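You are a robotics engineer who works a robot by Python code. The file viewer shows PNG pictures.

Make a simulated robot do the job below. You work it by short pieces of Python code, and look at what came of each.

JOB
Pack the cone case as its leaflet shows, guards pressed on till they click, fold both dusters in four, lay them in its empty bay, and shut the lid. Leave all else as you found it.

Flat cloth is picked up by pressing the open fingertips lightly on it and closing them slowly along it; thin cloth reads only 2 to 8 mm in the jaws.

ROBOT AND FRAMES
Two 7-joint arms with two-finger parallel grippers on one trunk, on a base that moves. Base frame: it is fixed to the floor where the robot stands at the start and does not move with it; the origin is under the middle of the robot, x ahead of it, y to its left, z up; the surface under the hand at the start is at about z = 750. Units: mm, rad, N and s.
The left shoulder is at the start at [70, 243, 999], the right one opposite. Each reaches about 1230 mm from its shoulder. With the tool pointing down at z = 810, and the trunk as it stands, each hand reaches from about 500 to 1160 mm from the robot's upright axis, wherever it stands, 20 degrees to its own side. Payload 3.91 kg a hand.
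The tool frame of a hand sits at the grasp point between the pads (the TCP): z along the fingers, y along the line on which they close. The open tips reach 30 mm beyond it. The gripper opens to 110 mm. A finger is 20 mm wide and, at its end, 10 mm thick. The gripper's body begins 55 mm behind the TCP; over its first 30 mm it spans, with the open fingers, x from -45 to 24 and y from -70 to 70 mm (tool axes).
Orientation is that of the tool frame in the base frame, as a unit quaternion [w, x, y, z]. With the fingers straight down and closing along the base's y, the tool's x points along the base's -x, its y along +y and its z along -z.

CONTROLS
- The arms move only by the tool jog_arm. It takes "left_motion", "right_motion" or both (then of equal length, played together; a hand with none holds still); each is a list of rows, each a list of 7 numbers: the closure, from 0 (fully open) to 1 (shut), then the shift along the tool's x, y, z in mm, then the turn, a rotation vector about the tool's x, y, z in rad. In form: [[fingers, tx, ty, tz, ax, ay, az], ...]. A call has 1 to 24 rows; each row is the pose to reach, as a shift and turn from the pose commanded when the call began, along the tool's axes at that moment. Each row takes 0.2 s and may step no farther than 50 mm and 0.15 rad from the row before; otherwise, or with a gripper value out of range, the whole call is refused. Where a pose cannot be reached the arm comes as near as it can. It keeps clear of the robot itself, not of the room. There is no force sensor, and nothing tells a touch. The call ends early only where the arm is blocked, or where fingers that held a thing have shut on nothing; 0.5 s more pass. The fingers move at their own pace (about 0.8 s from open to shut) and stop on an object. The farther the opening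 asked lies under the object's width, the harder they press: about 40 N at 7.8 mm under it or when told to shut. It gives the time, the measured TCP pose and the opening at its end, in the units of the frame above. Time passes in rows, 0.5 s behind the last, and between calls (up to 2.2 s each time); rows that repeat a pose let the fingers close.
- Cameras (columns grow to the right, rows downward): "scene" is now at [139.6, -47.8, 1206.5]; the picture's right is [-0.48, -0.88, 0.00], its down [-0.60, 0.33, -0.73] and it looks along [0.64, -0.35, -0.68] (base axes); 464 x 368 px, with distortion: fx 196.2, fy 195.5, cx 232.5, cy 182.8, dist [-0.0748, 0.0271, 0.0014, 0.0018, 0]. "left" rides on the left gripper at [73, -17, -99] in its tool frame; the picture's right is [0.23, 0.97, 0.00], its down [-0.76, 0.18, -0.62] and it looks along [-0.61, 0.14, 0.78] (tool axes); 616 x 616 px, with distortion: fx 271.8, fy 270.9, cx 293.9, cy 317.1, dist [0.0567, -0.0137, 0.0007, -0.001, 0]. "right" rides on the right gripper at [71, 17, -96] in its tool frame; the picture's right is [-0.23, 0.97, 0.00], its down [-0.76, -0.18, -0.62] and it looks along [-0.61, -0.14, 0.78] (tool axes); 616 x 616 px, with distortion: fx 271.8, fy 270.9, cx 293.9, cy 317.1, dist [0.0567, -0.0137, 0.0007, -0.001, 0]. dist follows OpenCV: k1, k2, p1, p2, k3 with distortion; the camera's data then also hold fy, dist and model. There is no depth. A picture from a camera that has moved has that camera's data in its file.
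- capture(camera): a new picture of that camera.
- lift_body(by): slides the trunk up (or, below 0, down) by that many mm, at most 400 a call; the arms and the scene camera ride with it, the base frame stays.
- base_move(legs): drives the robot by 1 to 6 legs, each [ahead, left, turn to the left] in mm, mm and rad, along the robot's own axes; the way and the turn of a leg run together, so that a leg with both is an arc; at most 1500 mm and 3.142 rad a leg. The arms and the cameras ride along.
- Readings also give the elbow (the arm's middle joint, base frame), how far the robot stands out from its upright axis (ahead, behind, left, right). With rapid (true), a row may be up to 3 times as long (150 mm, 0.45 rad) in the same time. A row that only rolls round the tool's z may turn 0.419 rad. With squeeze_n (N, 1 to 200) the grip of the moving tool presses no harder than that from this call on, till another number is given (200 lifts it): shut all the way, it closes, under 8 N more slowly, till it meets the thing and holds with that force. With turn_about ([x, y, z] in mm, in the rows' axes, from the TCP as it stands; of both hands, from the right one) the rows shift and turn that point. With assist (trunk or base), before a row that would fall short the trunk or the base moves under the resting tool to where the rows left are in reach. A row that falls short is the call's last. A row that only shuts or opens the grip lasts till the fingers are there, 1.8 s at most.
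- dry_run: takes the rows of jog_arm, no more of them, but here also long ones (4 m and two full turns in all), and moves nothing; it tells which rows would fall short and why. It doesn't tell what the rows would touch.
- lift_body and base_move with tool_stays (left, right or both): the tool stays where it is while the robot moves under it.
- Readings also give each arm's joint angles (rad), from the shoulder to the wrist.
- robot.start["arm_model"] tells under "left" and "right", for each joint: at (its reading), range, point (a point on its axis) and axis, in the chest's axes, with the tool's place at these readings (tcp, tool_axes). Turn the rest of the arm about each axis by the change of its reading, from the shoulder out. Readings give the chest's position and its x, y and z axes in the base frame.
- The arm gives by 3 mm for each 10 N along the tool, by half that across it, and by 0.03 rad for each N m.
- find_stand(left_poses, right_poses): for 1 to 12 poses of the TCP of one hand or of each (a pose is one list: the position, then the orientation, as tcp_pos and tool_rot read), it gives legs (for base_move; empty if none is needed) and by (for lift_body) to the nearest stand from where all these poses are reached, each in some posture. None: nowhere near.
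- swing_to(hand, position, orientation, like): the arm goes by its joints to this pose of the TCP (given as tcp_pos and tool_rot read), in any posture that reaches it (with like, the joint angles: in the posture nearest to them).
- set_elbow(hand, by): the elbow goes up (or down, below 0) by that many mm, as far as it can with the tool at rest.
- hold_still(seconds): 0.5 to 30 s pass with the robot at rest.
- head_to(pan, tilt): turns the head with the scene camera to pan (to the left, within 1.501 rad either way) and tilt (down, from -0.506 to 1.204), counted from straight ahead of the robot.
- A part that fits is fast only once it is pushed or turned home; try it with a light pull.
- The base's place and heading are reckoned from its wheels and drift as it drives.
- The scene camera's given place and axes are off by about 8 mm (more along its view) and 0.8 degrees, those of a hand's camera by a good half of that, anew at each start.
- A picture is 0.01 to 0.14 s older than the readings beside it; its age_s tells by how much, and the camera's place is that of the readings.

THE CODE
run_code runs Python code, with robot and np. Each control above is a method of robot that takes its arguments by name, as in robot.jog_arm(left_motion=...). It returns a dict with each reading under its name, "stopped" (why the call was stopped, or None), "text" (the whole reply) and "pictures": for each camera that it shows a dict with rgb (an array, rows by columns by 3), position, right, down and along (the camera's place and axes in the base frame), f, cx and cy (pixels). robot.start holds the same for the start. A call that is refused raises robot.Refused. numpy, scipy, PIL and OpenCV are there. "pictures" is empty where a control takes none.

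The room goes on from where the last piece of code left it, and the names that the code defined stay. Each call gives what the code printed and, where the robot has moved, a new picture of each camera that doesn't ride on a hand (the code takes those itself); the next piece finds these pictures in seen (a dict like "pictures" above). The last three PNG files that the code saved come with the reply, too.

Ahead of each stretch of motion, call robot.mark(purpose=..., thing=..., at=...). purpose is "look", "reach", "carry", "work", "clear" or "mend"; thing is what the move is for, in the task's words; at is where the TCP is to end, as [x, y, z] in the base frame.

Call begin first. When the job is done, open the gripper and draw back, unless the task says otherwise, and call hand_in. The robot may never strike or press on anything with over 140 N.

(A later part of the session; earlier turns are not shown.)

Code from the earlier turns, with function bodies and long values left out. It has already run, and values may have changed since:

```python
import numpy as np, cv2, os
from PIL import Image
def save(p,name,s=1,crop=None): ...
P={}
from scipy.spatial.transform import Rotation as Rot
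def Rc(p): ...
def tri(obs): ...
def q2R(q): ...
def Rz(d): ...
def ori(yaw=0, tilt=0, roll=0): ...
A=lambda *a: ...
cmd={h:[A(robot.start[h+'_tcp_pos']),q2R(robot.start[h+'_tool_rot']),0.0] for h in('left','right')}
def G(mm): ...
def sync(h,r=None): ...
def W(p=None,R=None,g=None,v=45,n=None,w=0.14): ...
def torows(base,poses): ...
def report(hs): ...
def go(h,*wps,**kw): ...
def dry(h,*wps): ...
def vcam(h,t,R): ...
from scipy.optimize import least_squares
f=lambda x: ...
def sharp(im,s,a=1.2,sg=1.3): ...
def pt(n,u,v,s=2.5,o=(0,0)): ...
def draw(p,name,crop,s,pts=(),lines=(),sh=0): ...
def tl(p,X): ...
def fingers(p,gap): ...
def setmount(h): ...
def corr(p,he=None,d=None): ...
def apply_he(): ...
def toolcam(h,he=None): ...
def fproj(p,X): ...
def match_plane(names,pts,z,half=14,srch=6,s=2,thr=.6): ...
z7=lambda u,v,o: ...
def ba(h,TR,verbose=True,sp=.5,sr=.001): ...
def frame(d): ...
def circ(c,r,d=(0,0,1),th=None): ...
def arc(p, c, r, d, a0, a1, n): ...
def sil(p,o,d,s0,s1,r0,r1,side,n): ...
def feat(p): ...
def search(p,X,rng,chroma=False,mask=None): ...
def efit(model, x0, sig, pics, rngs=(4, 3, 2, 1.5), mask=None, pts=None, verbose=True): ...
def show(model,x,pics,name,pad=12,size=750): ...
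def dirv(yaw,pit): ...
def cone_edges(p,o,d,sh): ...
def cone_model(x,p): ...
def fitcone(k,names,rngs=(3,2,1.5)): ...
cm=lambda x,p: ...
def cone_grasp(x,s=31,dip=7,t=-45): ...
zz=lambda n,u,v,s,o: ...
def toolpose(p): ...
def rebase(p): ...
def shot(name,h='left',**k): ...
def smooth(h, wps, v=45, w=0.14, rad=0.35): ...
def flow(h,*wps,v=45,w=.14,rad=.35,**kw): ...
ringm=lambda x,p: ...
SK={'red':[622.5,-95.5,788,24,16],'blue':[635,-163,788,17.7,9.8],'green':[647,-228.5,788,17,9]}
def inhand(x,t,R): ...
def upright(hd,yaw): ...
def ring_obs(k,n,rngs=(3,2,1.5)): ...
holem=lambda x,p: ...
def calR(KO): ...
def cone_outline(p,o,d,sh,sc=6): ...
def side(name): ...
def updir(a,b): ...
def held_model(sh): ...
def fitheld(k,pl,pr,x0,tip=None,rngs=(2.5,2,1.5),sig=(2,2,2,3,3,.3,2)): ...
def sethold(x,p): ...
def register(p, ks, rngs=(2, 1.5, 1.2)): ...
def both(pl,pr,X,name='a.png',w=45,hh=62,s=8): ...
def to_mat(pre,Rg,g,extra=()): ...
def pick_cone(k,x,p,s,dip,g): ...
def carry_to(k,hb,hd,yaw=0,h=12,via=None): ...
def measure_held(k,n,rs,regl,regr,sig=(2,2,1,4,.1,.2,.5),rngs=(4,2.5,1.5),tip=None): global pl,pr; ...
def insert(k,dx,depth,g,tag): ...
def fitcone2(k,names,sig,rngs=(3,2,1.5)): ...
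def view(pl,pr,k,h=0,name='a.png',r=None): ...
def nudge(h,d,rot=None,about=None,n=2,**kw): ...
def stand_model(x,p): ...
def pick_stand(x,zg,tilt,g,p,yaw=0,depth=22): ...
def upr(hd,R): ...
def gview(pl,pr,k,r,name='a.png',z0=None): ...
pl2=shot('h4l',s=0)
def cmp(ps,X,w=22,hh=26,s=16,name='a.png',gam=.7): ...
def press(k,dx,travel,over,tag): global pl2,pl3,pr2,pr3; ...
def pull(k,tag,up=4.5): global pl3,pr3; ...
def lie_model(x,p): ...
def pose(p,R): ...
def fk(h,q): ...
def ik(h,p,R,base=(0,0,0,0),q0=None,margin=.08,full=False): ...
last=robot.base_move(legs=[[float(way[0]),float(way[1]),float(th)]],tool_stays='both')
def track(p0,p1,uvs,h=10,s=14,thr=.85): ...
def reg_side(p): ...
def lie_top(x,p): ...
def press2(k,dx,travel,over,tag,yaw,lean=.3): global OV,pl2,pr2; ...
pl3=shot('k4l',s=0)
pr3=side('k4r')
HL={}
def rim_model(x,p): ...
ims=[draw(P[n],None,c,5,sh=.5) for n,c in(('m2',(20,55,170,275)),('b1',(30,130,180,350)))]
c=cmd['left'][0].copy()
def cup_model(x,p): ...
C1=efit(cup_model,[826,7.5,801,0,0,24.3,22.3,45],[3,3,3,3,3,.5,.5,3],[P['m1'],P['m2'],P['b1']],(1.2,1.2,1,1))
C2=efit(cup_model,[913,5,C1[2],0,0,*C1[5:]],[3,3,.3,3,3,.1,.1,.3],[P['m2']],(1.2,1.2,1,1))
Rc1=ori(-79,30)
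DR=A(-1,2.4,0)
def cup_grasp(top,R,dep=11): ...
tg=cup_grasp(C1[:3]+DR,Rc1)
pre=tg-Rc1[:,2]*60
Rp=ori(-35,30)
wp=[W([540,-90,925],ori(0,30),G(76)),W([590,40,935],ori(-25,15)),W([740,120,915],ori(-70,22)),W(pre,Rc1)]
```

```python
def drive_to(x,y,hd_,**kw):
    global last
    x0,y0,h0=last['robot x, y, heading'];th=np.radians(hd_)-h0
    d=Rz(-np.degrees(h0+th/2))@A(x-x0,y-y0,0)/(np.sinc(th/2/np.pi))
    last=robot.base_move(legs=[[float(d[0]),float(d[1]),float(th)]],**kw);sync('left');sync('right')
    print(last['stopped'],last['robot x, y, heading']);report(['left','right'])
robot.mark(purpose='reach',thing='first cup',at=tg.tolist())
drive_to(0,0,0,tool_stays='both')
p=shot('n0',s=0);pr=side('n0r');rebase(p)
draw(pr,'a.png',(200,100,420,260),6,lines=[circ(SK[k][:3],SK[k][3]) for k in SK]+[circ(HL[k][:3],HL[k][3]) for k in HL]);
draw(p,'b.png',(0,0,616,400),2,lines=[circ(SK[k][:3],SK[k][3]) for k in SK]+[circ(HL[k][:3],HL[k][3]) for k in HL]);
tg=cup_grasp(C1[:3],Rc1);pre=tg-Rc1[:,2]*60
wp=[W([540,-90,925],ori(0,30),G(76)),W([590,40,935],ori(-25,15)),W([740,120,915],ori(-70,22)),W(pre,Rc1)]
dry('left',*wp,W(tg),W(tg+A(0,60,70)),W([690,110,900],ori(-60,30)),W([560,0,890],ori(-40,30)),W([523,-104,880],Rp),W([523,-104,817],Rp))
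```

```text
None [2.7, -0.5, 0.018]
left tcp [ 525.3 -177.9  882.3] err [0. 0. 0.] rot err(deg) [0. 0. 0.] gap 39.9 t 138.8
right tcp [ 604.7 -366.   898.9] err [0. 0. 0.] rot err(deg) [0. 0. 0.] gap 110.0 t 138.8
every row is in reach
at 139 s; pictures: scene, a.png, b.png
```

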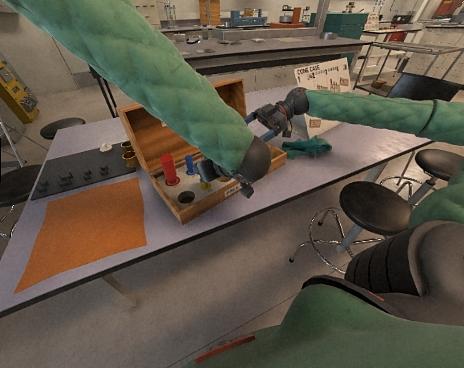

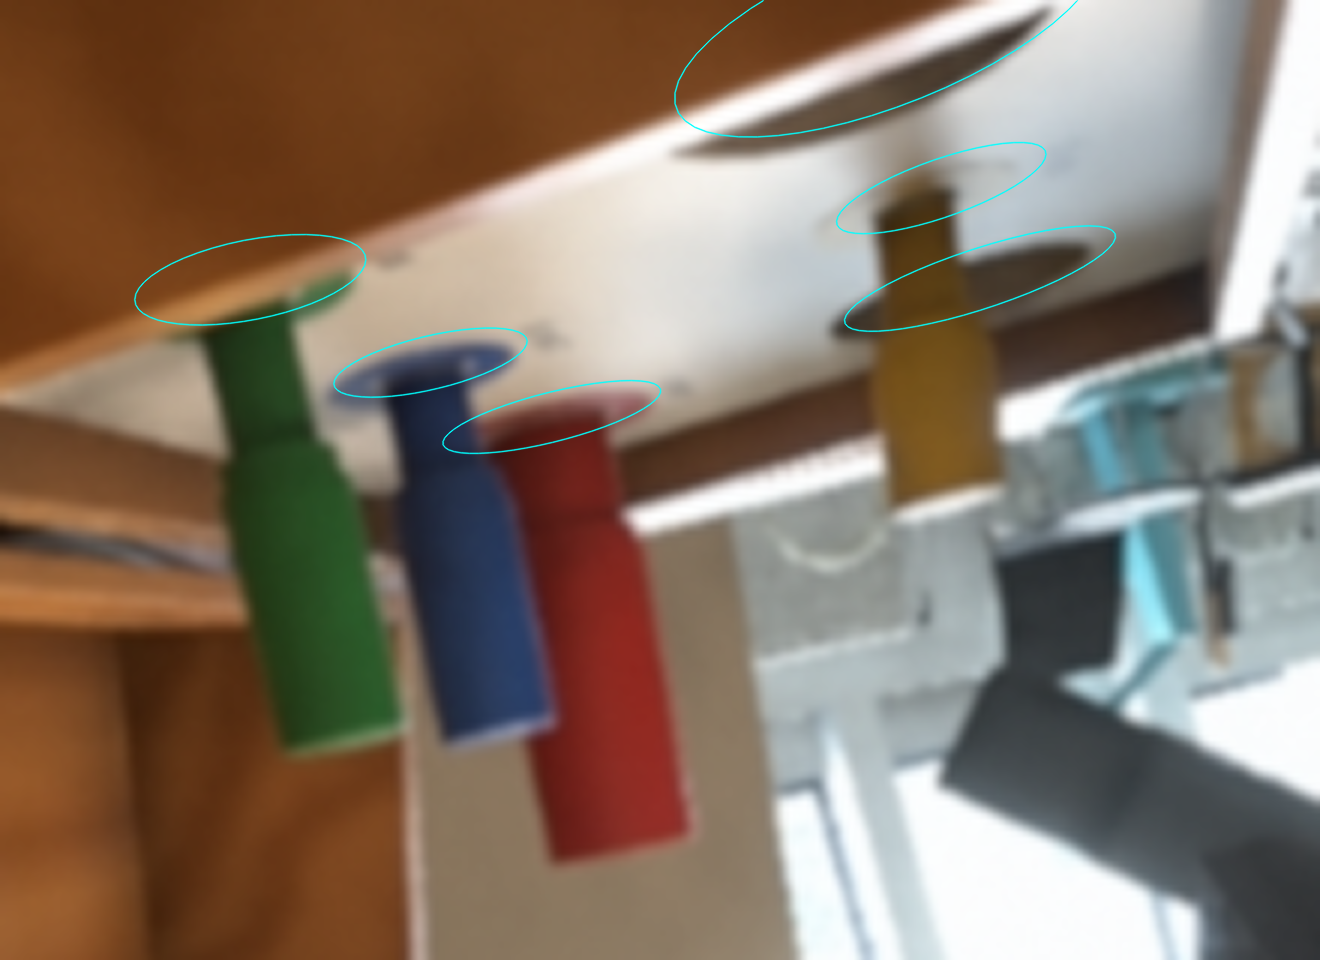

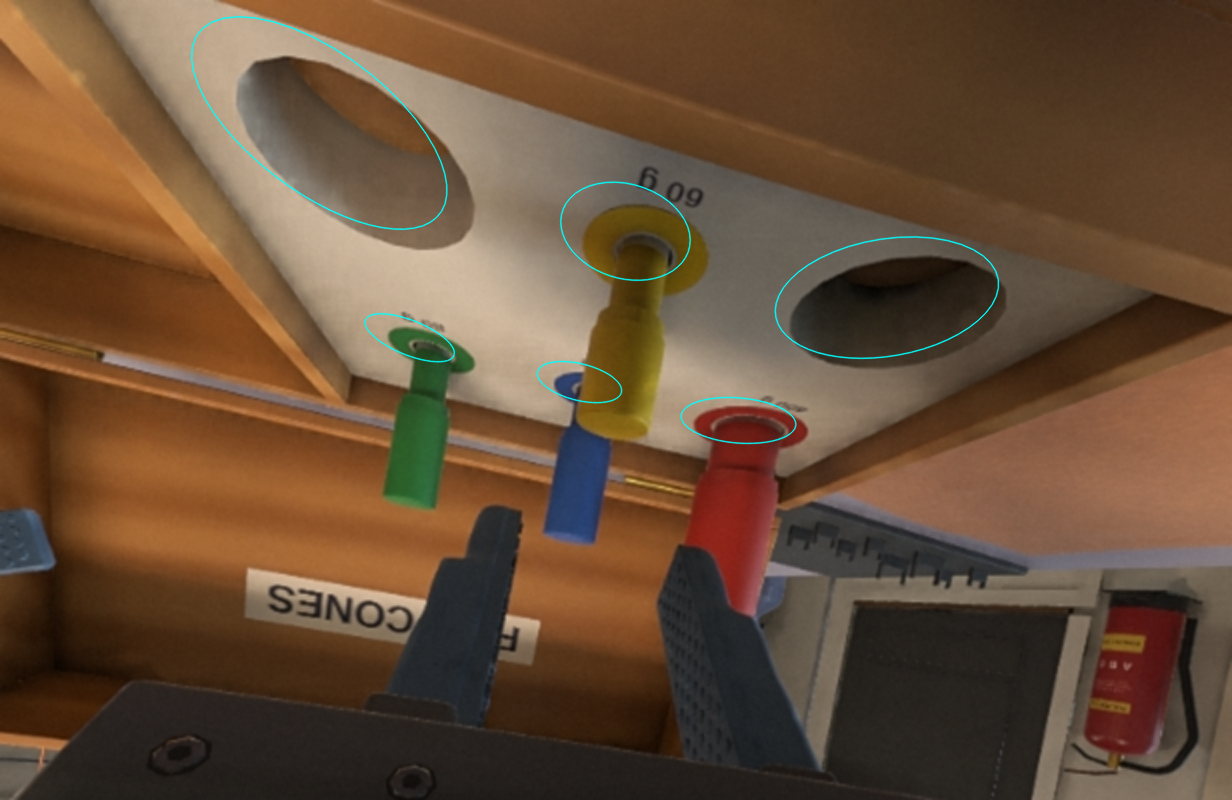

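```python
TW=[np.eye(3),np.zeros(3)]   # reading frame -> my frame
def tcam(p,T):
    q=dict(p);q['position']=T[0]@p['position']+T[1];q['right'],q['down'],q['along']=(T[0]@Rc(p)).T;return q
mk=lambda y:[Rz(y[2]),A(y[0],y[1],0)+A(600,-180,0)-Rz(y[2])@A(600,-180,0)]
p=P['n0'];pr=P['n0r']
obs=[(p,SK['yellow'][:3],(646/2,250/2)),(p,SK['green'][:3],(432/2,349/2)),(p,SK['red'][:3],(751/2,428/2)),(pr,SK['blue'][:3],zz('',424,374,6,(200,100))[1:])]
y=least_squares(lambda y:np.concatenate([fproj(tcam(q,mk(y)),X)[0]-uv for q,X,uv in obs]),[0,0,0]).x;print(y)
feat(p);feat(pr)
cur=[(p,circ(HL[k][:3],HL[k][3]),False) for k in HL]+[(p,circ(SK[k][:3],SK[k][3]),True) for k in('yellow','green','red')]+[(pr,circ(SK['blue'][:3],SK['blue'][3]),True),(pr,circ(HL['L'][:3],HL['L'][3]),False)]
for rng in(4,2.5,1.5):
    ob=[search(tcam(q,mk(y)),X,rng,ch) for q,X,ch in cur]
    def res(y):
        d=np.concatenate([((fproj(tcam(q,mk(y)),X)-e)*n).sum(1)[ok] for (q,X,ch),(e,n,ok) in zip(cur,ob)])/.4
        return np.sign(d)*np.sqrt(np.log1p(d*d))
    y=least_squares(res,y).x
print(np.round(y,2).tolist());TW=mk(y)
def meas(h): return TW[0]@A(last[h+'_tcp_pos'])+TW[1],TW[0]@q2R(last[h+'_tool_rot'])
def sync(h,r=None): cmd[h][0],cmd[h][1]=meas(h)
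def cap(c):
    return tcam(robot.capture(camera=c)['pictures'][c],TW)
def shot(name,h='left',n=3,s=0,crop=(0,0,616,400)):
    ps=[cap(h) for i in range(n)];p=ps[-1];p['rgb']=np.mean([q['rgb'] for q in ps],0).round().astype('u1')
    p['tcp'],p['R']=meas(h);p['hand']=h;p['name']=name;p.update(corr(p));P[name]=p
    if s: save(p,name+'.png',s,crop)
    return p
def mark(purpose,thing,at): robot.mark(purpose=purpose,thing=thing,at=[float(v) for v in TW[0].T@(A(at)-TW[1])])
p=shot('n1');pr=side('n1r');rebase(p);sync('right')
register(pr,['blue']);SREF=pr
L=[circ(SK[k][:3],SK[k][3]) for k in SK]+[circ(HL[k][:3],HL[k][3]) for k in HL]
draw(pr,'a.png',(200,100,420,260),6,lines=L);draw(p,'b.png',(80,0,540,280),3,lines=L);
```

```text
[-1.9 -7.6 -0.9]
[-3.58, -7.59, -0.65]
reg n1r [-0.11, 0.43]
at 139 s; pictures: a.png, b.png
```

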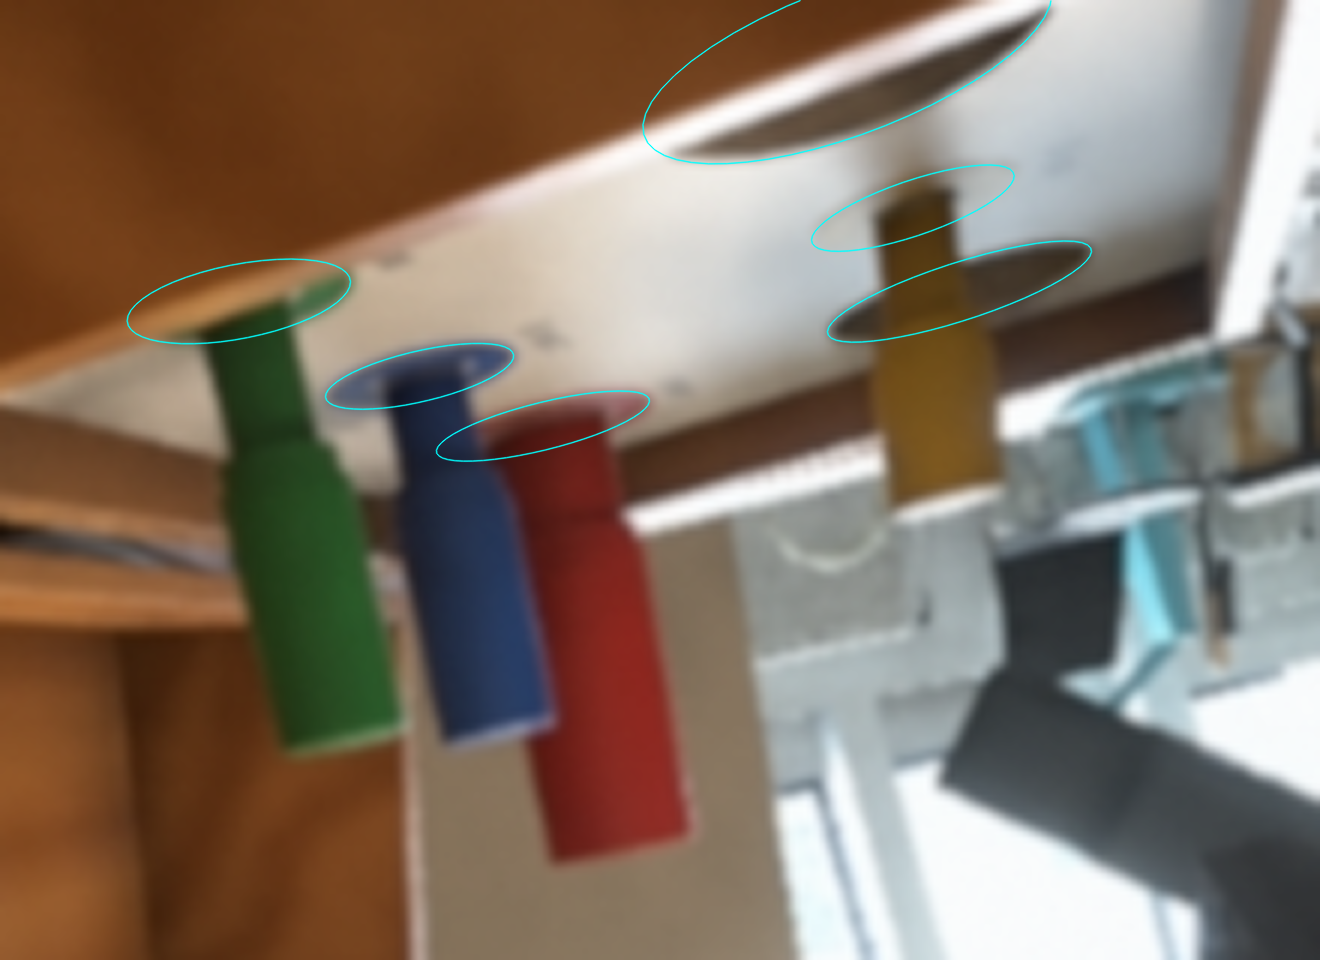

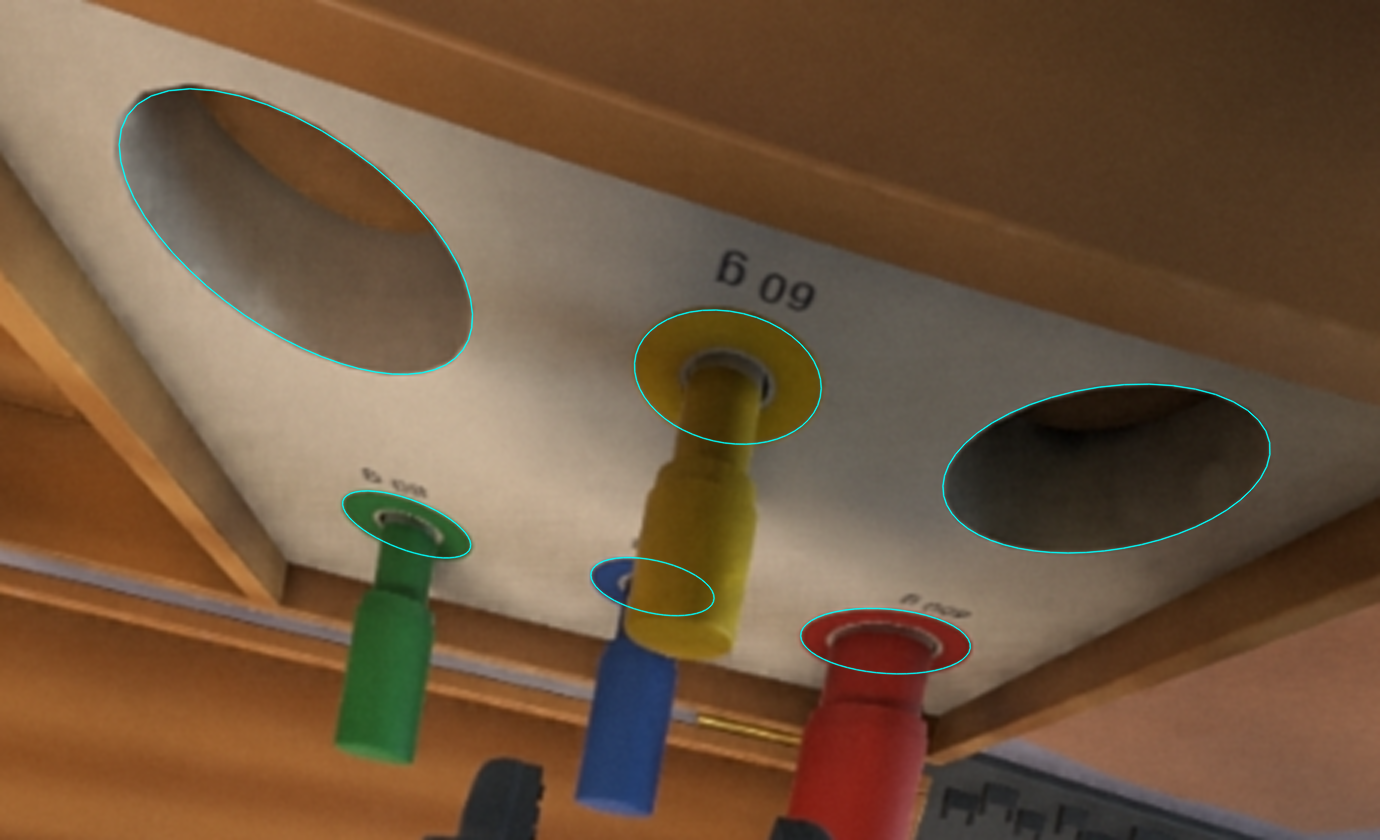

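```python
mark('reach','first cup',tg)
flow('left',*wp)
p=shot('u1',s=2.5)
x=efit(cup_model,[*C1[:3],0,0,*C1[5:]],[3,3,.3,.1,.1,.1,.1,.3],[p],(3,2,1.2,1));show(cup_model,x,[p],'a.png')
```

```text
left tcp [818.1  51.3 866.5] err [ 0.6 -0.7 -0.4] rot err(deg) [ 0.   0.1 -0.2] gap 77.0 t 143.0
fit [825.24, 8.29, 799.83, -0.0, 0.07, 24.77, 22.59, 40.17] n 98 rms 0.47
at 143 s; pictures: scene, u1.png, a.png
```

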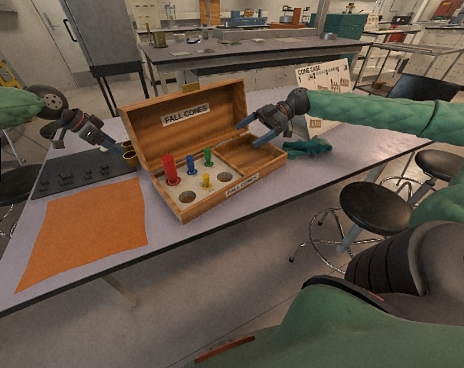

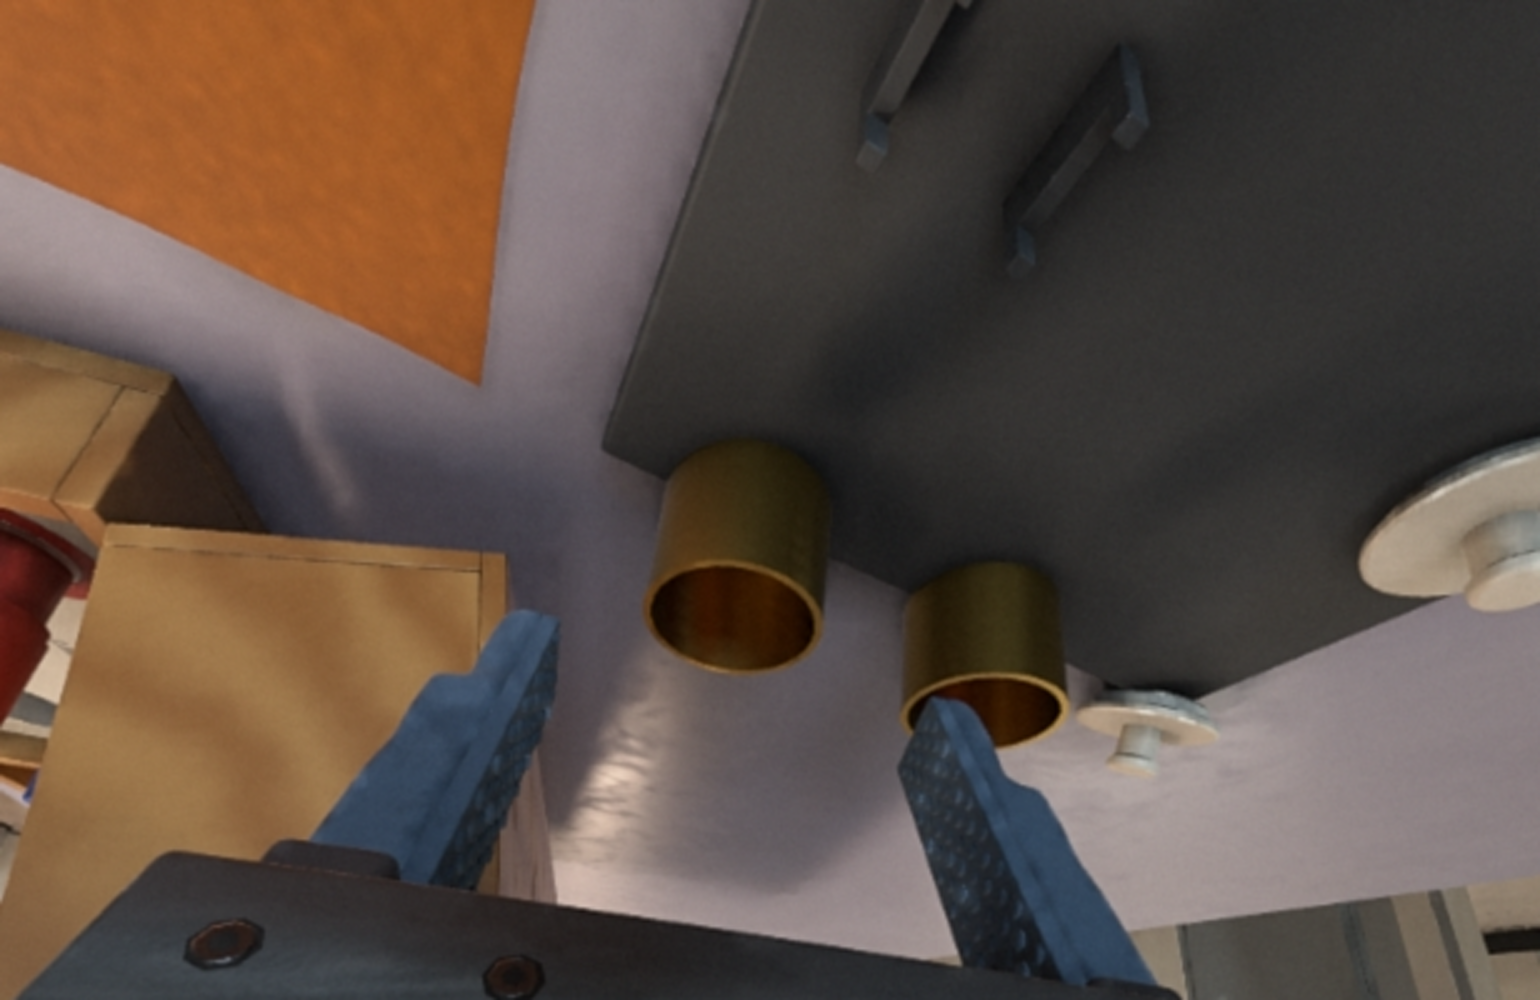

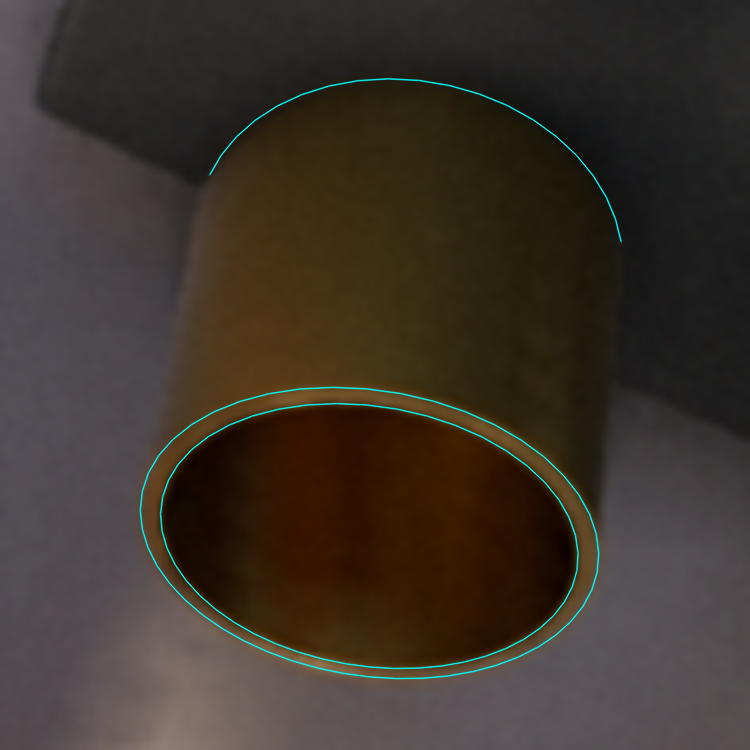

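```python
def pick_cup(x,p,R):
    rebase(p);tg=cup_grasp(x[:3],R,9.5)
    go('left',W(tg-R[:,2]*12+A(0,0,3),R,G(68),n=3),W(tg,R,n=2),W(g=1.0,n=1),W(n=1))
    t,Rm=meas('left');hb=Rm.T@(x[:3]-t);hb[1]=0;return hb,Rm.T@A(0,0,1.)
hb,hd=pick_cup(x,P['u1'],Rc1);print(hb,hd)
Ri=upr(hd,ori(-35,30));ti=A(*HL['R'][:2],784.5+44+5)-Ri@hb;print(ti)
mark('carry','first cup',ti);c=cmd['left'][0]
flow('left',W(c+A(0,5,30)),W(c+A(-20,80,85)),W([680,110,910],ori(-60,30)),W([535,0,910],ori(-40,30)),W([525,-150,915],Ri),W(ti+A(0,0,60),Ri),W(ti,Ri))
def reg_hole(p,k,rngs=(3,2,1.5),th=None):
    R0=Rc(p);feat(p);X=circ(HL[k][:3],HL[k][3]);y=np.zeros(2)
    def cam(y):
        q=dict(p);q['right'],q['down'],q['along']=(R0@Rot.from_rotvec([y[0]/272,y[1]/272,0]).as_matrix()).T;return q
    for rng in rngs:
        e,n,ok=search(cam(y),X,rng)
        def res(z):
            d=((fproj(cam(z),X)-e)*n).sum(1)[ok]/.3;return np.sign(d)*np.sqrt(np.log1p(d*d))
        y=least_squares(res,y).x
    p.update(cam(y));print('reg',np.round(y,2).tolist())
def cview(pl,pr,k,ztop,name='a.png'):
    ims=[];o=HL[k][:3];r=24.8
    for p,w in((pr,45),(pl,75)):
        c=fproj(p,o+A(0,0,(ztop-784.5)/2))[0].astype(int)
        L=[circ(o,HL[k][3]),circ(A(*o[:2],ztop),r)]+[sil(p,o,A(0,0,1.),0,ztop-784.5,r,r,sd,20) for sd in(1,-1)]
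        v0=max(0,c[1]-int(w*1.35));ims.append(cv2.resize(draw(p,None,(c[0]-w,v0,c[0]+w,v0+int(w*2.7)),780/(2*w),lines=L,sh=.7),(780,1053)))
    Image.fromarray(np.hstack(ims)).save(name)
pl=shot('u2l');pr=side('u2r');reg_side(pr)
t,R=toolpose(pl);top=t+R@hb;print(top,HL['R']);cview(pl,pr,'R',top[2])
```

```text
left tcp [822.2  22.  816.6] err [-0.2 -1.1  0.3] rot err(deg) [ 0.1  0.  -0.1] gap 47.9 t 146.0
[-3.8  0.  21.5] [-0.5  0.  -0.9]
[ 548.9 -241.2  850.3]
left tcp [ 548.2 -241.4  850.1] err [-0.7 -0.2 -0.2] rot err(deg) [ 0.2 -0.  -0. ] gap 47.9 t 149.9
side shift [[0.0, 0.0], [-0.17, 0.67], [0.5, 0.17], [0.0, 0.17], [0.0, 0.33], [-0.17, 0.33]]
[ 559.7 -249.2  833. ] [ 560.3 -249.3  784.5   25.5]
at 150 s; pictures: scene, a.png
```

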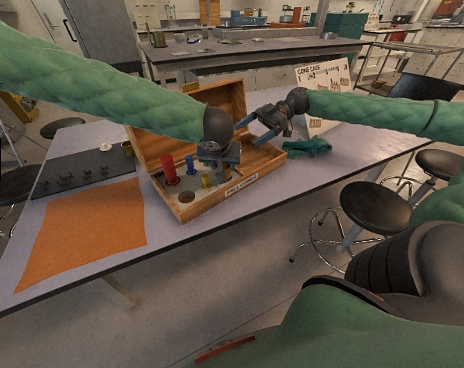

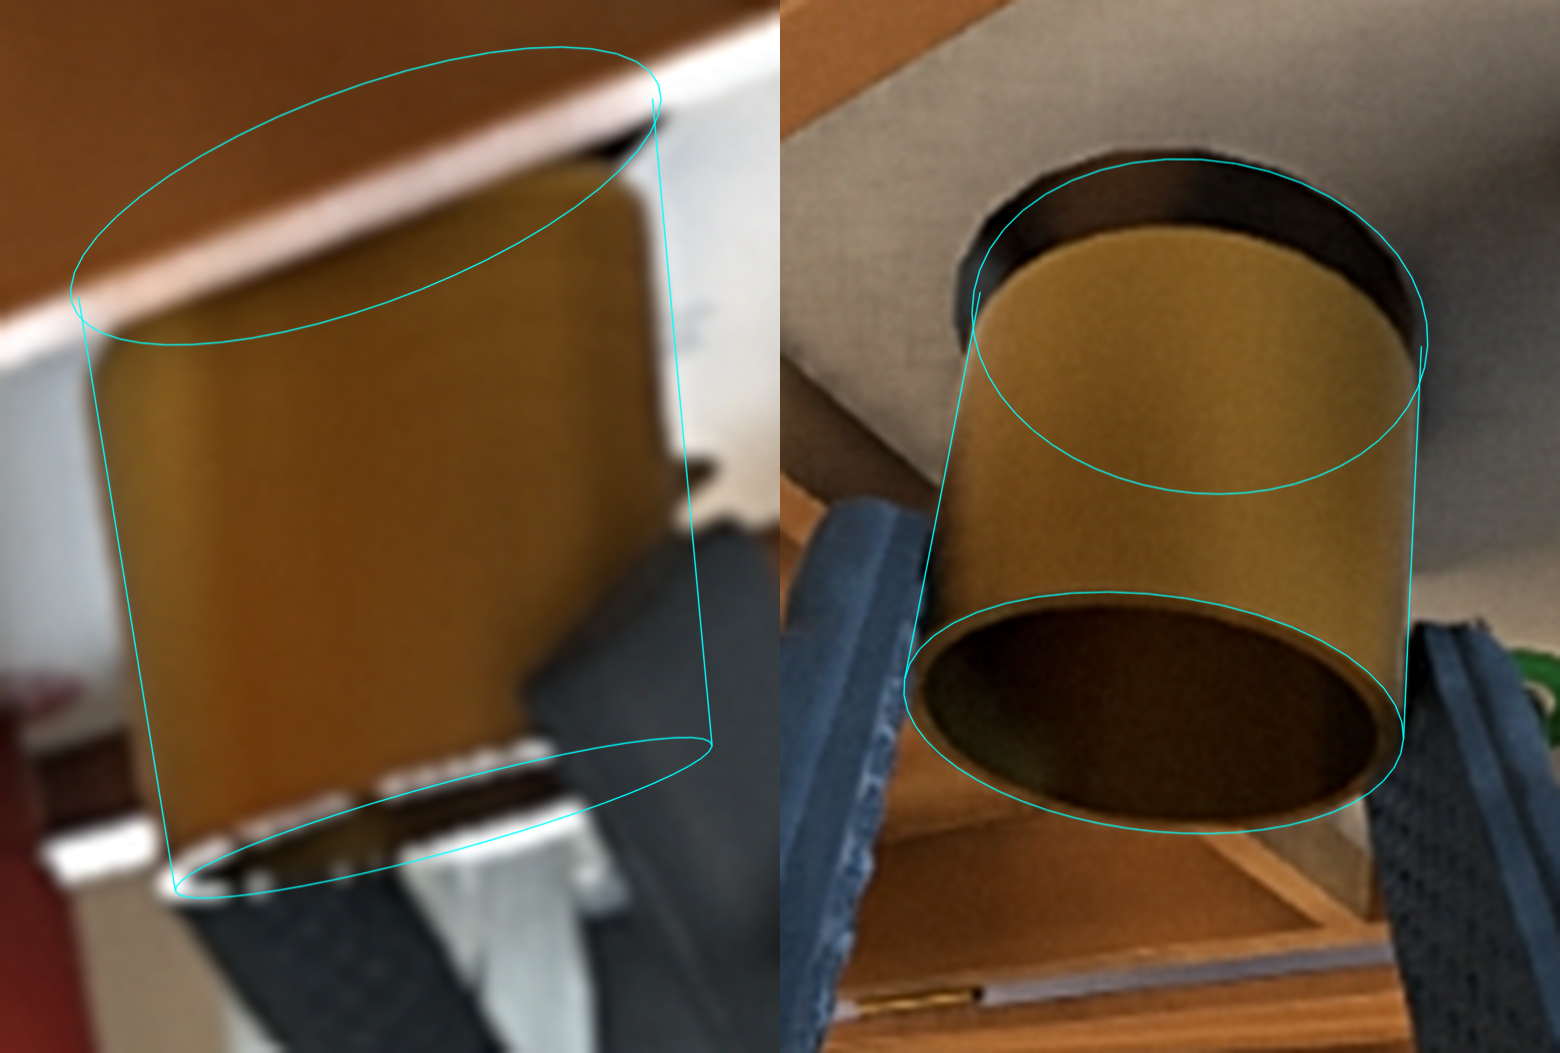

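```python
for k in HL: HL[k]=efit(holem,HL[k],[2,2,.01,.5],[P['n1']],(2,1.5))
def cup_held(x,p):
    top=A(x[:3]);d=updir(x[3],x[4]);r,ri,H=x[5:8];o=top-d*H
    if p['hand']=='left': return [(circ(top,r,d),False),(circ(top,ri,d),False),(arc(p,o,r,d,-70,70,24),False)]+[(sil(p,o,d,2,20,r,r,sd,10),False) for sd in(1,-1)]
    return [(sil(p,o,d,2,20,r,r,sd,30),False) for sd in(1,-1)]
def cup_fit(k,top):
    reg_hole(pl,k)
    x=efit(cup_held,[*top,0,0,24.8,22.6,40.2],[2,2,1,.5,.2,.1,.1,.3],[pl,pr],(3,2,1.2));print('move',HL[k][:2]-x[:2]);return x
x=cup_fit('R',top);cview(pl,pr,'R',x[2])
```

```text
fit [534.68, -112.68, 784.5, 25.57] n 53 rms 0.42
fit [560.33, -249.62, 784.5, 25.65] n 53 rms 0.52
reg [-1.33, 2.28]
fit [561.3, -248.7, 833.08, -0.06, -0.41, 24.8, 22.7, 40.46] n 188 rms 0.60
move [-1.  -0.9]
at 150 s; pictures: a.png
```

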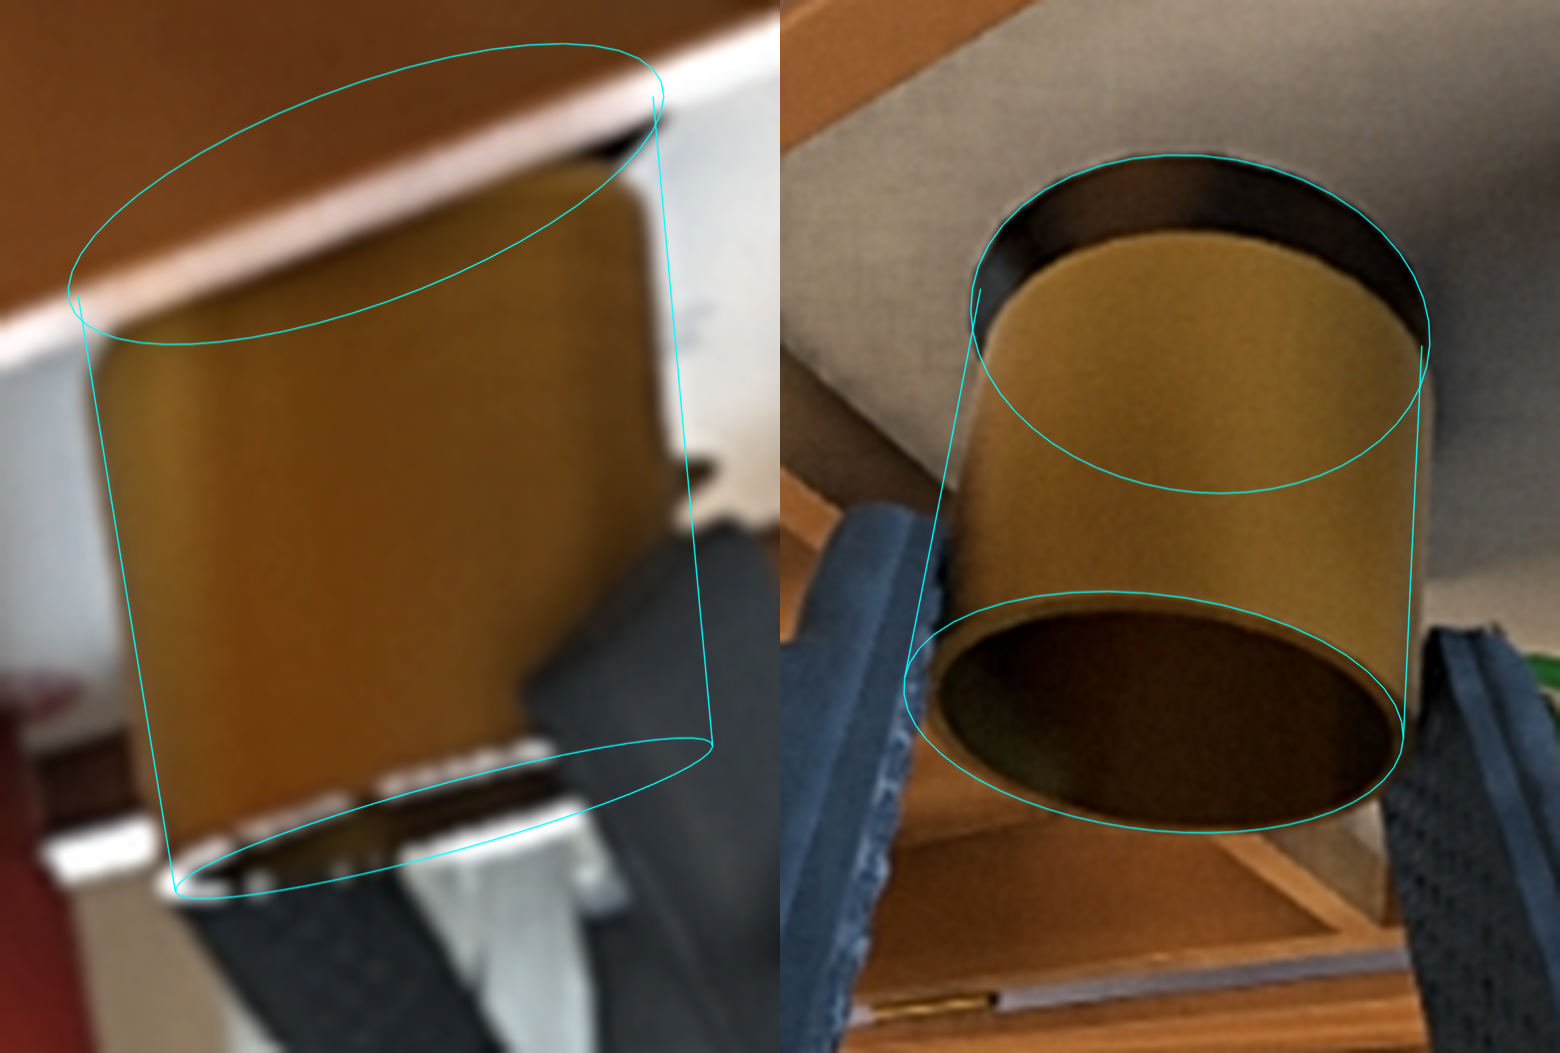

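```python
def lower_in(dx,first,total):
    c=cmd['left'][0].copy();z0=meas('left')[0][2]
    go('left',W(c+A(*dx,-3),n=1),W(c+A(*dx,-first),v=4))
    dz=z0-meas('left')[0][2];print('went',dz)
    if dz<first-1.3: return False
    go('left',W(c+A(*dx,-total),v=6));dz=z0-meas('left')[0][2];print('went',dz);return True
ok=lower_in((-1.1,-1.0),12,31)
pl=shot('u3l');pr=side('u3r');reg_side(pr);t,R=toolpose(pl);top=t+R@hb;print(top);cview(pl,pr,'R',top[2])
```

```text
left tcp [ 547.4 -242.8  838.4] err [-0.4 -0.6  0.1] rot err(deg) [ 0.3  0.1 -0.1] gap 47.9 t 150.9
went 11.700000000000045
left tcp [ 546.9 -242.5  819.4] err [-0.9 -0.3  0.1] rot err(deg) [ 0.3  0.1 -0. ] gap 47.9 t 152.1
went 30.700000000000045
side shift [[0.0, -0.67], [-0.33, 0.17], [0.0, -0.33], [0.0, -0.33], [0.0, -0.5]]
[ 558.3 -250.2  802.4]
at 152 s; pictures: scene, a.png
```

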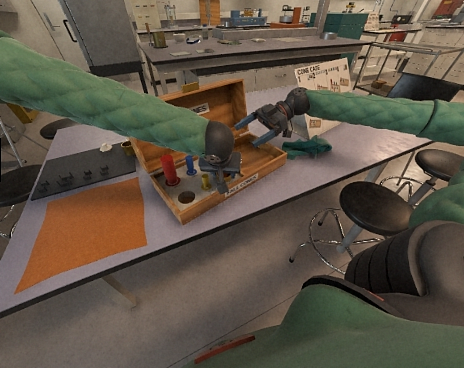

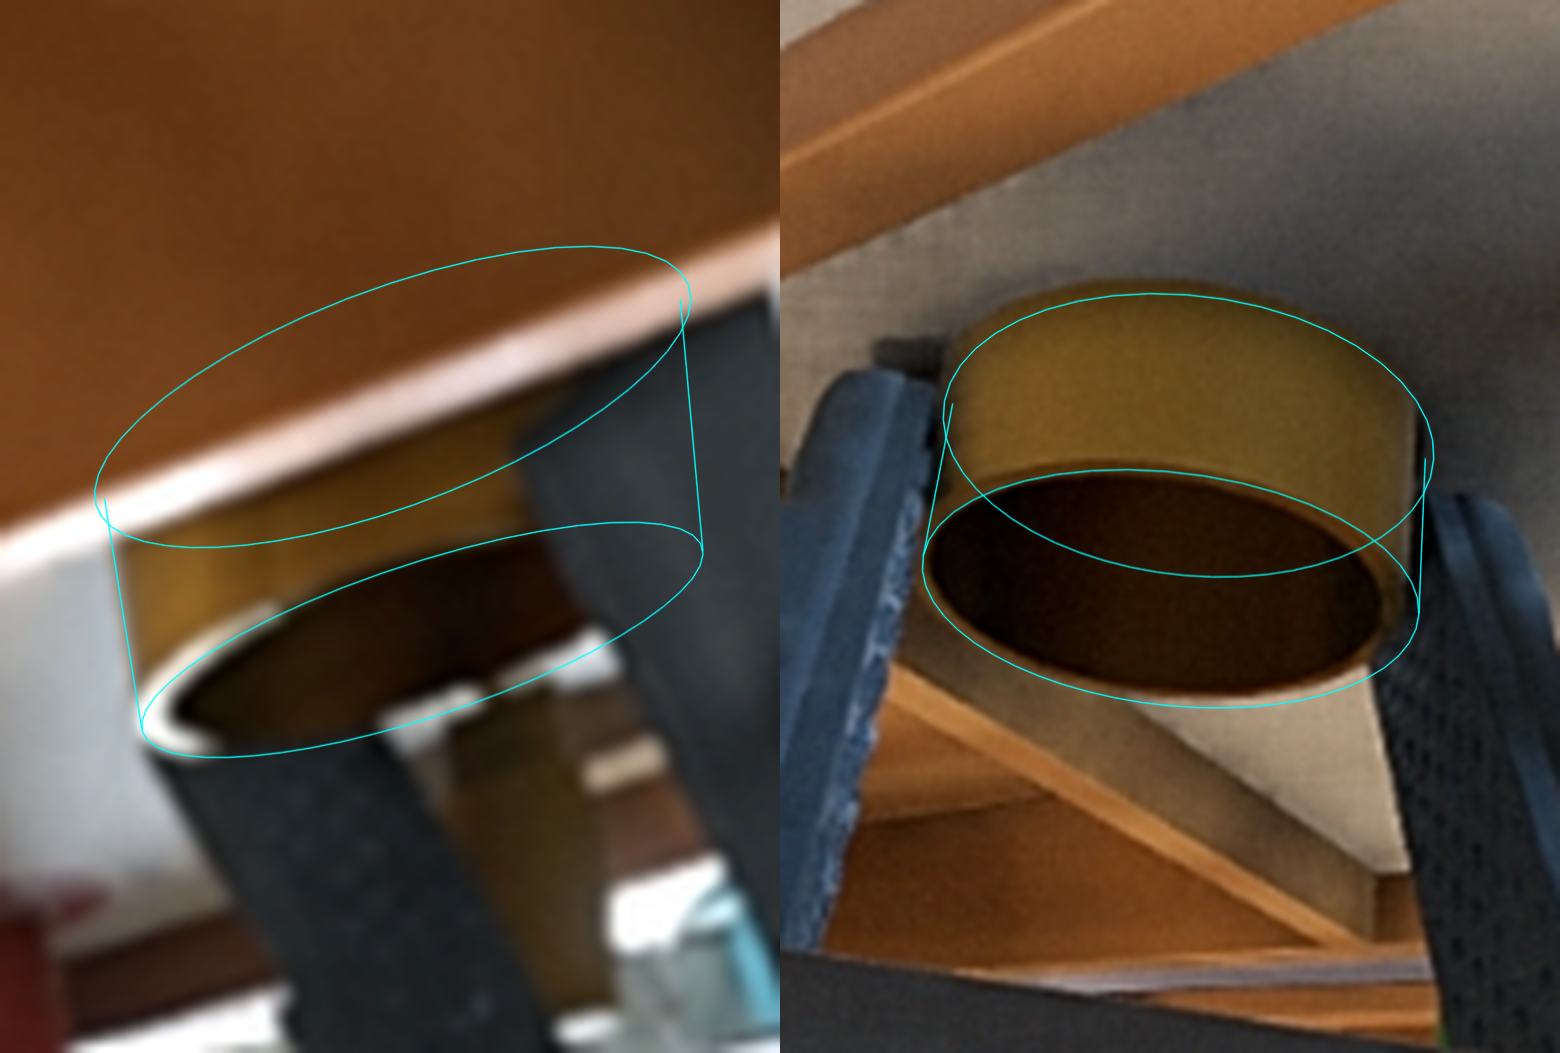

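```python
c=cmd['left'][0].copy()
go('left',W(c+A(0,0,-2.6),n=1))
mark('clear','first cup',c+A(0,0,60))
go('left',W(g=G(58),n=2),W(c+A(-3,2,35),n=2))
p=shot('u4');xx=efit(cup_model,[*HL['R'][:2]+A(-1.5,-.8),800,0,0,24.8,22.6,15],[3,3,3,.1,.1,.1,.1,3],[p],(3,2,1.2,1))
tg=cup_grasp(C2[:3]+A(-1,.4,0),Rc1,9.5);pre=tg-Rc1[:,2]*60
mark('reach','second cup',tg)
flow('left',W([535,-215,900]),W([530,-90,905],g=G(76)),W([570,40,915],ori(-45,28)),W([780,125,905],ori(-72,28)),W(pre,Rc1))
p=shot('v1',s=2.5)
x=efit(cup_model,[*C2[:3],0,0,*C1[5:]],[3,3,.3,.1,.1,.1,.1,.3],[p],(4,3,2,1.2,1));show(cup_model,x,[p],'a.png',size=400)
```

```text
left tcp [ 547.3 -242.   817.6] err [-0.5  0.2  0.9] rot err(deg) [ 0.2 -0.1 -0. ] gap 47.9 t 152.6
left tcp [ 543.8 -240.   854.2] err [-0.9  0.2 -0.1] rot err(deg) [ 0.1 -0.1 -0. ] gap 57.9 t 154.1
fit [559.68, -250.26, 799.73, 0.07, 0.05, 24.73, 22.67, 17.65] n 104 rms 0.44
left tcp [904.4  48.8 869.9] err [ 0.5 -0.5  1.3] rot err(deg) [ 0.1  0.2 -0.1] gap 75.9 t 157.7
fit [913.25, 4.38, 800.35, -0.01, 0.15, 24.9, 22.69, 40.02] n 97 rms 0.47
at 158 s; pictures: scene, v1.png, a.png
```

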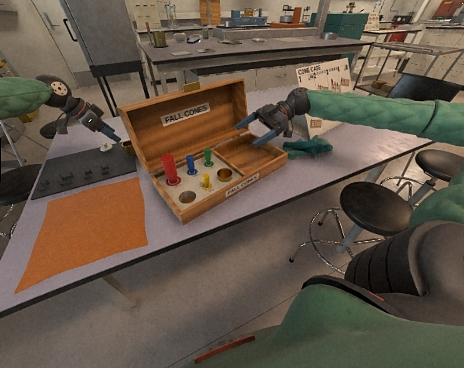

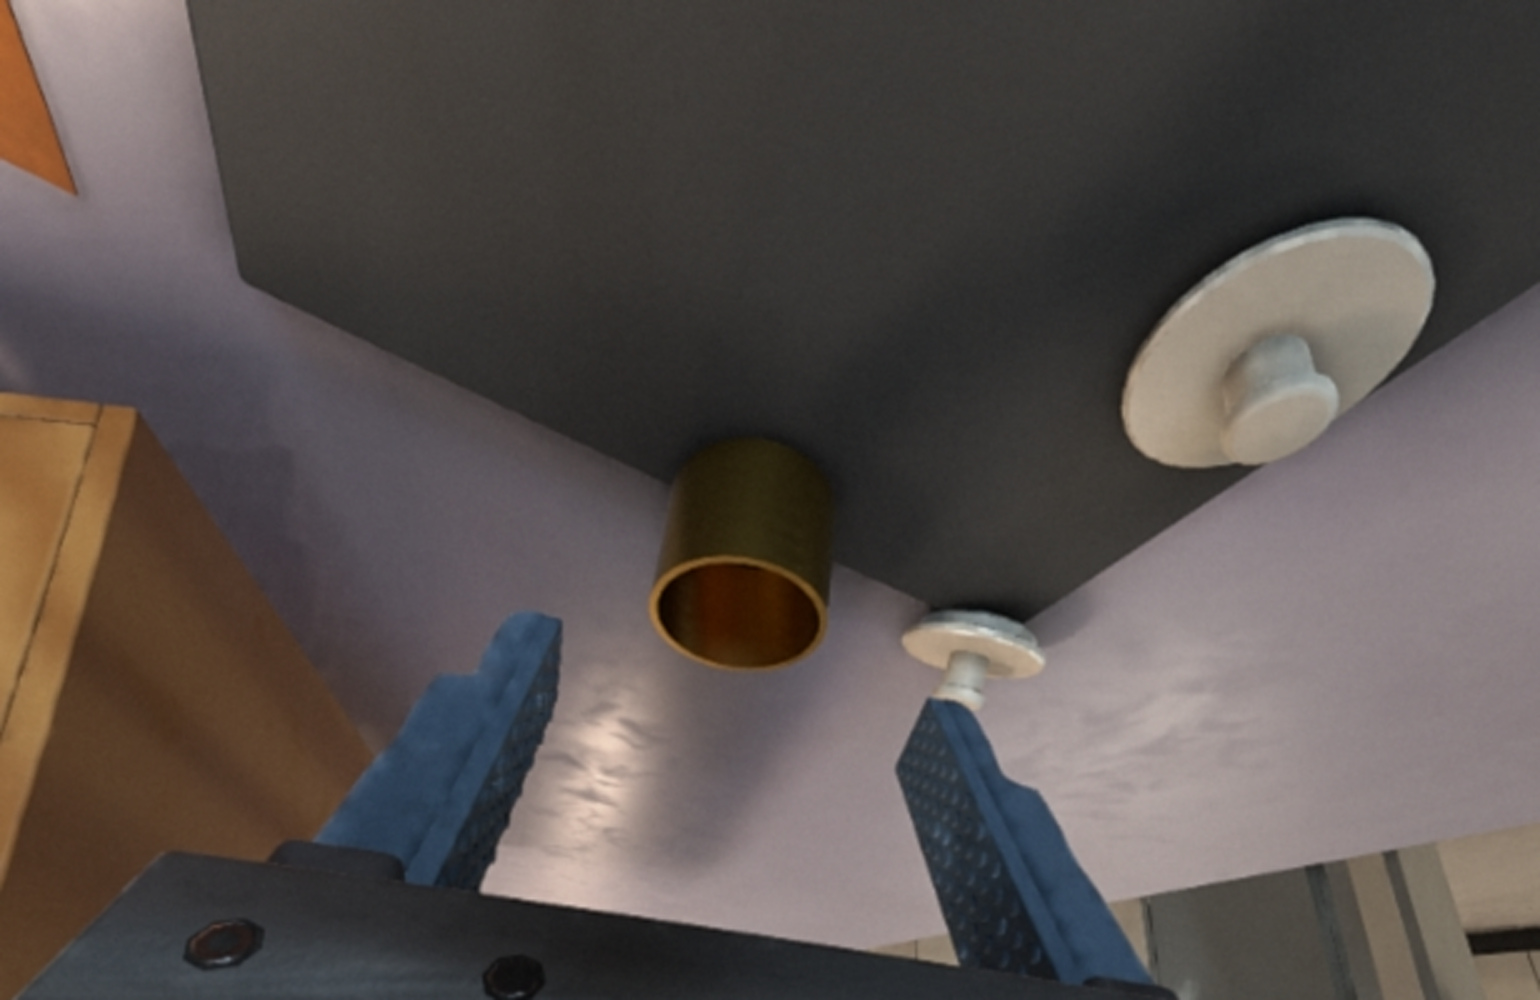

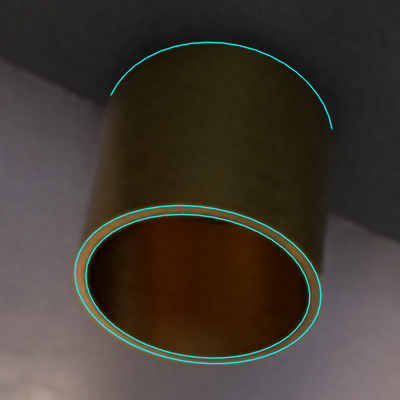

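```python
hb,hd=pick_cup(x,P['v1'],Rc1);print(hb,hd)
Ri=upr(hd,ori(-35,30));ti=A(*HL['L'][:2],784.5+42+5)+A(-.5,-.7,0)-Ri@hb;print(ti)
mark('carry','second cup',ti);c=cmd['left'][0]
flow('left',W(c+A(0,5,30)),W(c+A(-50,85,85)),W([680,115,905],ori(-60,30)),W([535,10,895],ori(-40,30)),W(ti+A(0,5,40),Ri),W(ti,Ri))
pl=shot('v2l');pr=side('v2r');reg_side(pr)
t,R=toolpose(pl);top=t+R@hb;print(top,HL['L']);x=cup_fit('L',top);cview(pl,pr,'L',x[2])
```

```text
left tcp [910.7  17.8 816.6] err [ 0.3 -1.4 -0.2] rot err(deg) [ 0.1 -0.  -0.1] gap 48.8 t 160.0
[-3.7  0.  20.9] [-0.5  0.  -0.9]
[ 523.  -105.6  847.7]
STOPPED: stopped in row 7 (left hand): the held thing left the tool; the commanded pose is now the measured one
time: 161.9
left_tcp_pos: [711.4, 118.1, 902.9]
left_tool_rot: [0.221, 0.502, 0.826, -0.133]
left_finger_gap: 0.0
left_joint angles: [2.025, 0.845, -1.974, 2.061, 1.782, -0.862, 0.037]
left_elbow: [411.0, 631.0, 1155.0]
right_tcp_pos: [605.3, -365.7, 898.7]
right_tool_rot: [0.406, -0.571, 0.596, 0.392]
right_finger_gap: 110.0
right_joint angles: [1.789, 1.508, -1.848, 2.063, 2.714, -0.983, -1.391]
right_elbow: [151.0, -778.0, 1004.0]
left joints allow a turn about the tool's z of: [2.967, -3.316]
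trunk travel left (down, up): [-444.0, 496.0]
robot x, y, heading: [2.8, -0.4, 0.018]
stands out: [760.0, 270.0, 710.0, 860.0]
chest position: [6.3, -1.8, 998.4]
chest axes: [[0.9999, 0.0153, -0.0076], [-0.0153, 0.9999, 0.0019], [0.0076, -0.0018, 1.0]]
head pan, tilt: [-0.501, 0.744]
stopped in row 7 (left hand): the held thing left the tool; the commanded pose is now the measured one
left tcp [711.2 109.2 902.9] err [188.2 214.8  55.2] rot err(deg) [  0.1  -0.1 -28.2] gap 0.0 t 161.9
side shift [[-0.33, -0.5], [-0.5, 0.17], [0.0, 0.0], [-0.17, -0.17], [-0.17, -0.17], [-0.33, -0.17]]
[717.   97.5 886.9] [ 534.7 -112.7  784.5   25.6]
reg [0.34, 1.06]
fit [716.3, 97.93, 887.51, 0.27, -0.01, 24.81, 22.59, 40.32] n 16 rms 0.32
move [-181.6 -210.6]
Traceback (most recent call last):
  File "code77", line 7, in <module>
    t,R=toolpose(pl);top=t+R@hb;print(top,HL['L']);x=cup_fit('L',top);cview(pl,pr,'L',x[2])
                                                                      ~~~~~^^^^^^^^^^^^^^^^
  File "code73", line 25, in cview
    v0=max(0,c[1]-int(w*1.35));ims.append(cv2.resize(draw(p,None,(c[0]-w,v0,c[0]+w,v0+int(w*2.7)),780/(2*w),lines=L,sh=.7),(780,1053)))
                                                     ~~~~^^^^^^^^^^^^^^^^^^^^^^^^^^^^^^^^^^^^^^^^^^^^^^^^^^^^^^^^^^^^^^^^^
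  File "code11", line 4, in draw
    im=sharp(im,s,sh) if sh else cv2.resize(im,None,fx=s,fy=s,interpolation=cv2.INTER_CUBIC)
       ~~~~~^^^^^^^^^
  File "code7", line 5, in sharp
    im=im.astype('f4');im=np.clip(im+a*(im-cv2.GaussianBlur(im,(0,0),sg)),0,255).astype('u1')
                                           ~~~~~~~~~~~~~~~~^^^^^^^^^^^^^
cv2.error: OpenCV(4.12.0) /io/opencv/modules/imgproc/src/smooth.dispatch.cpp:618: error: (-215:Assertion failed) !_src.empty() in function 'GaussianBlur'
at 163 s; pictures: scene
```

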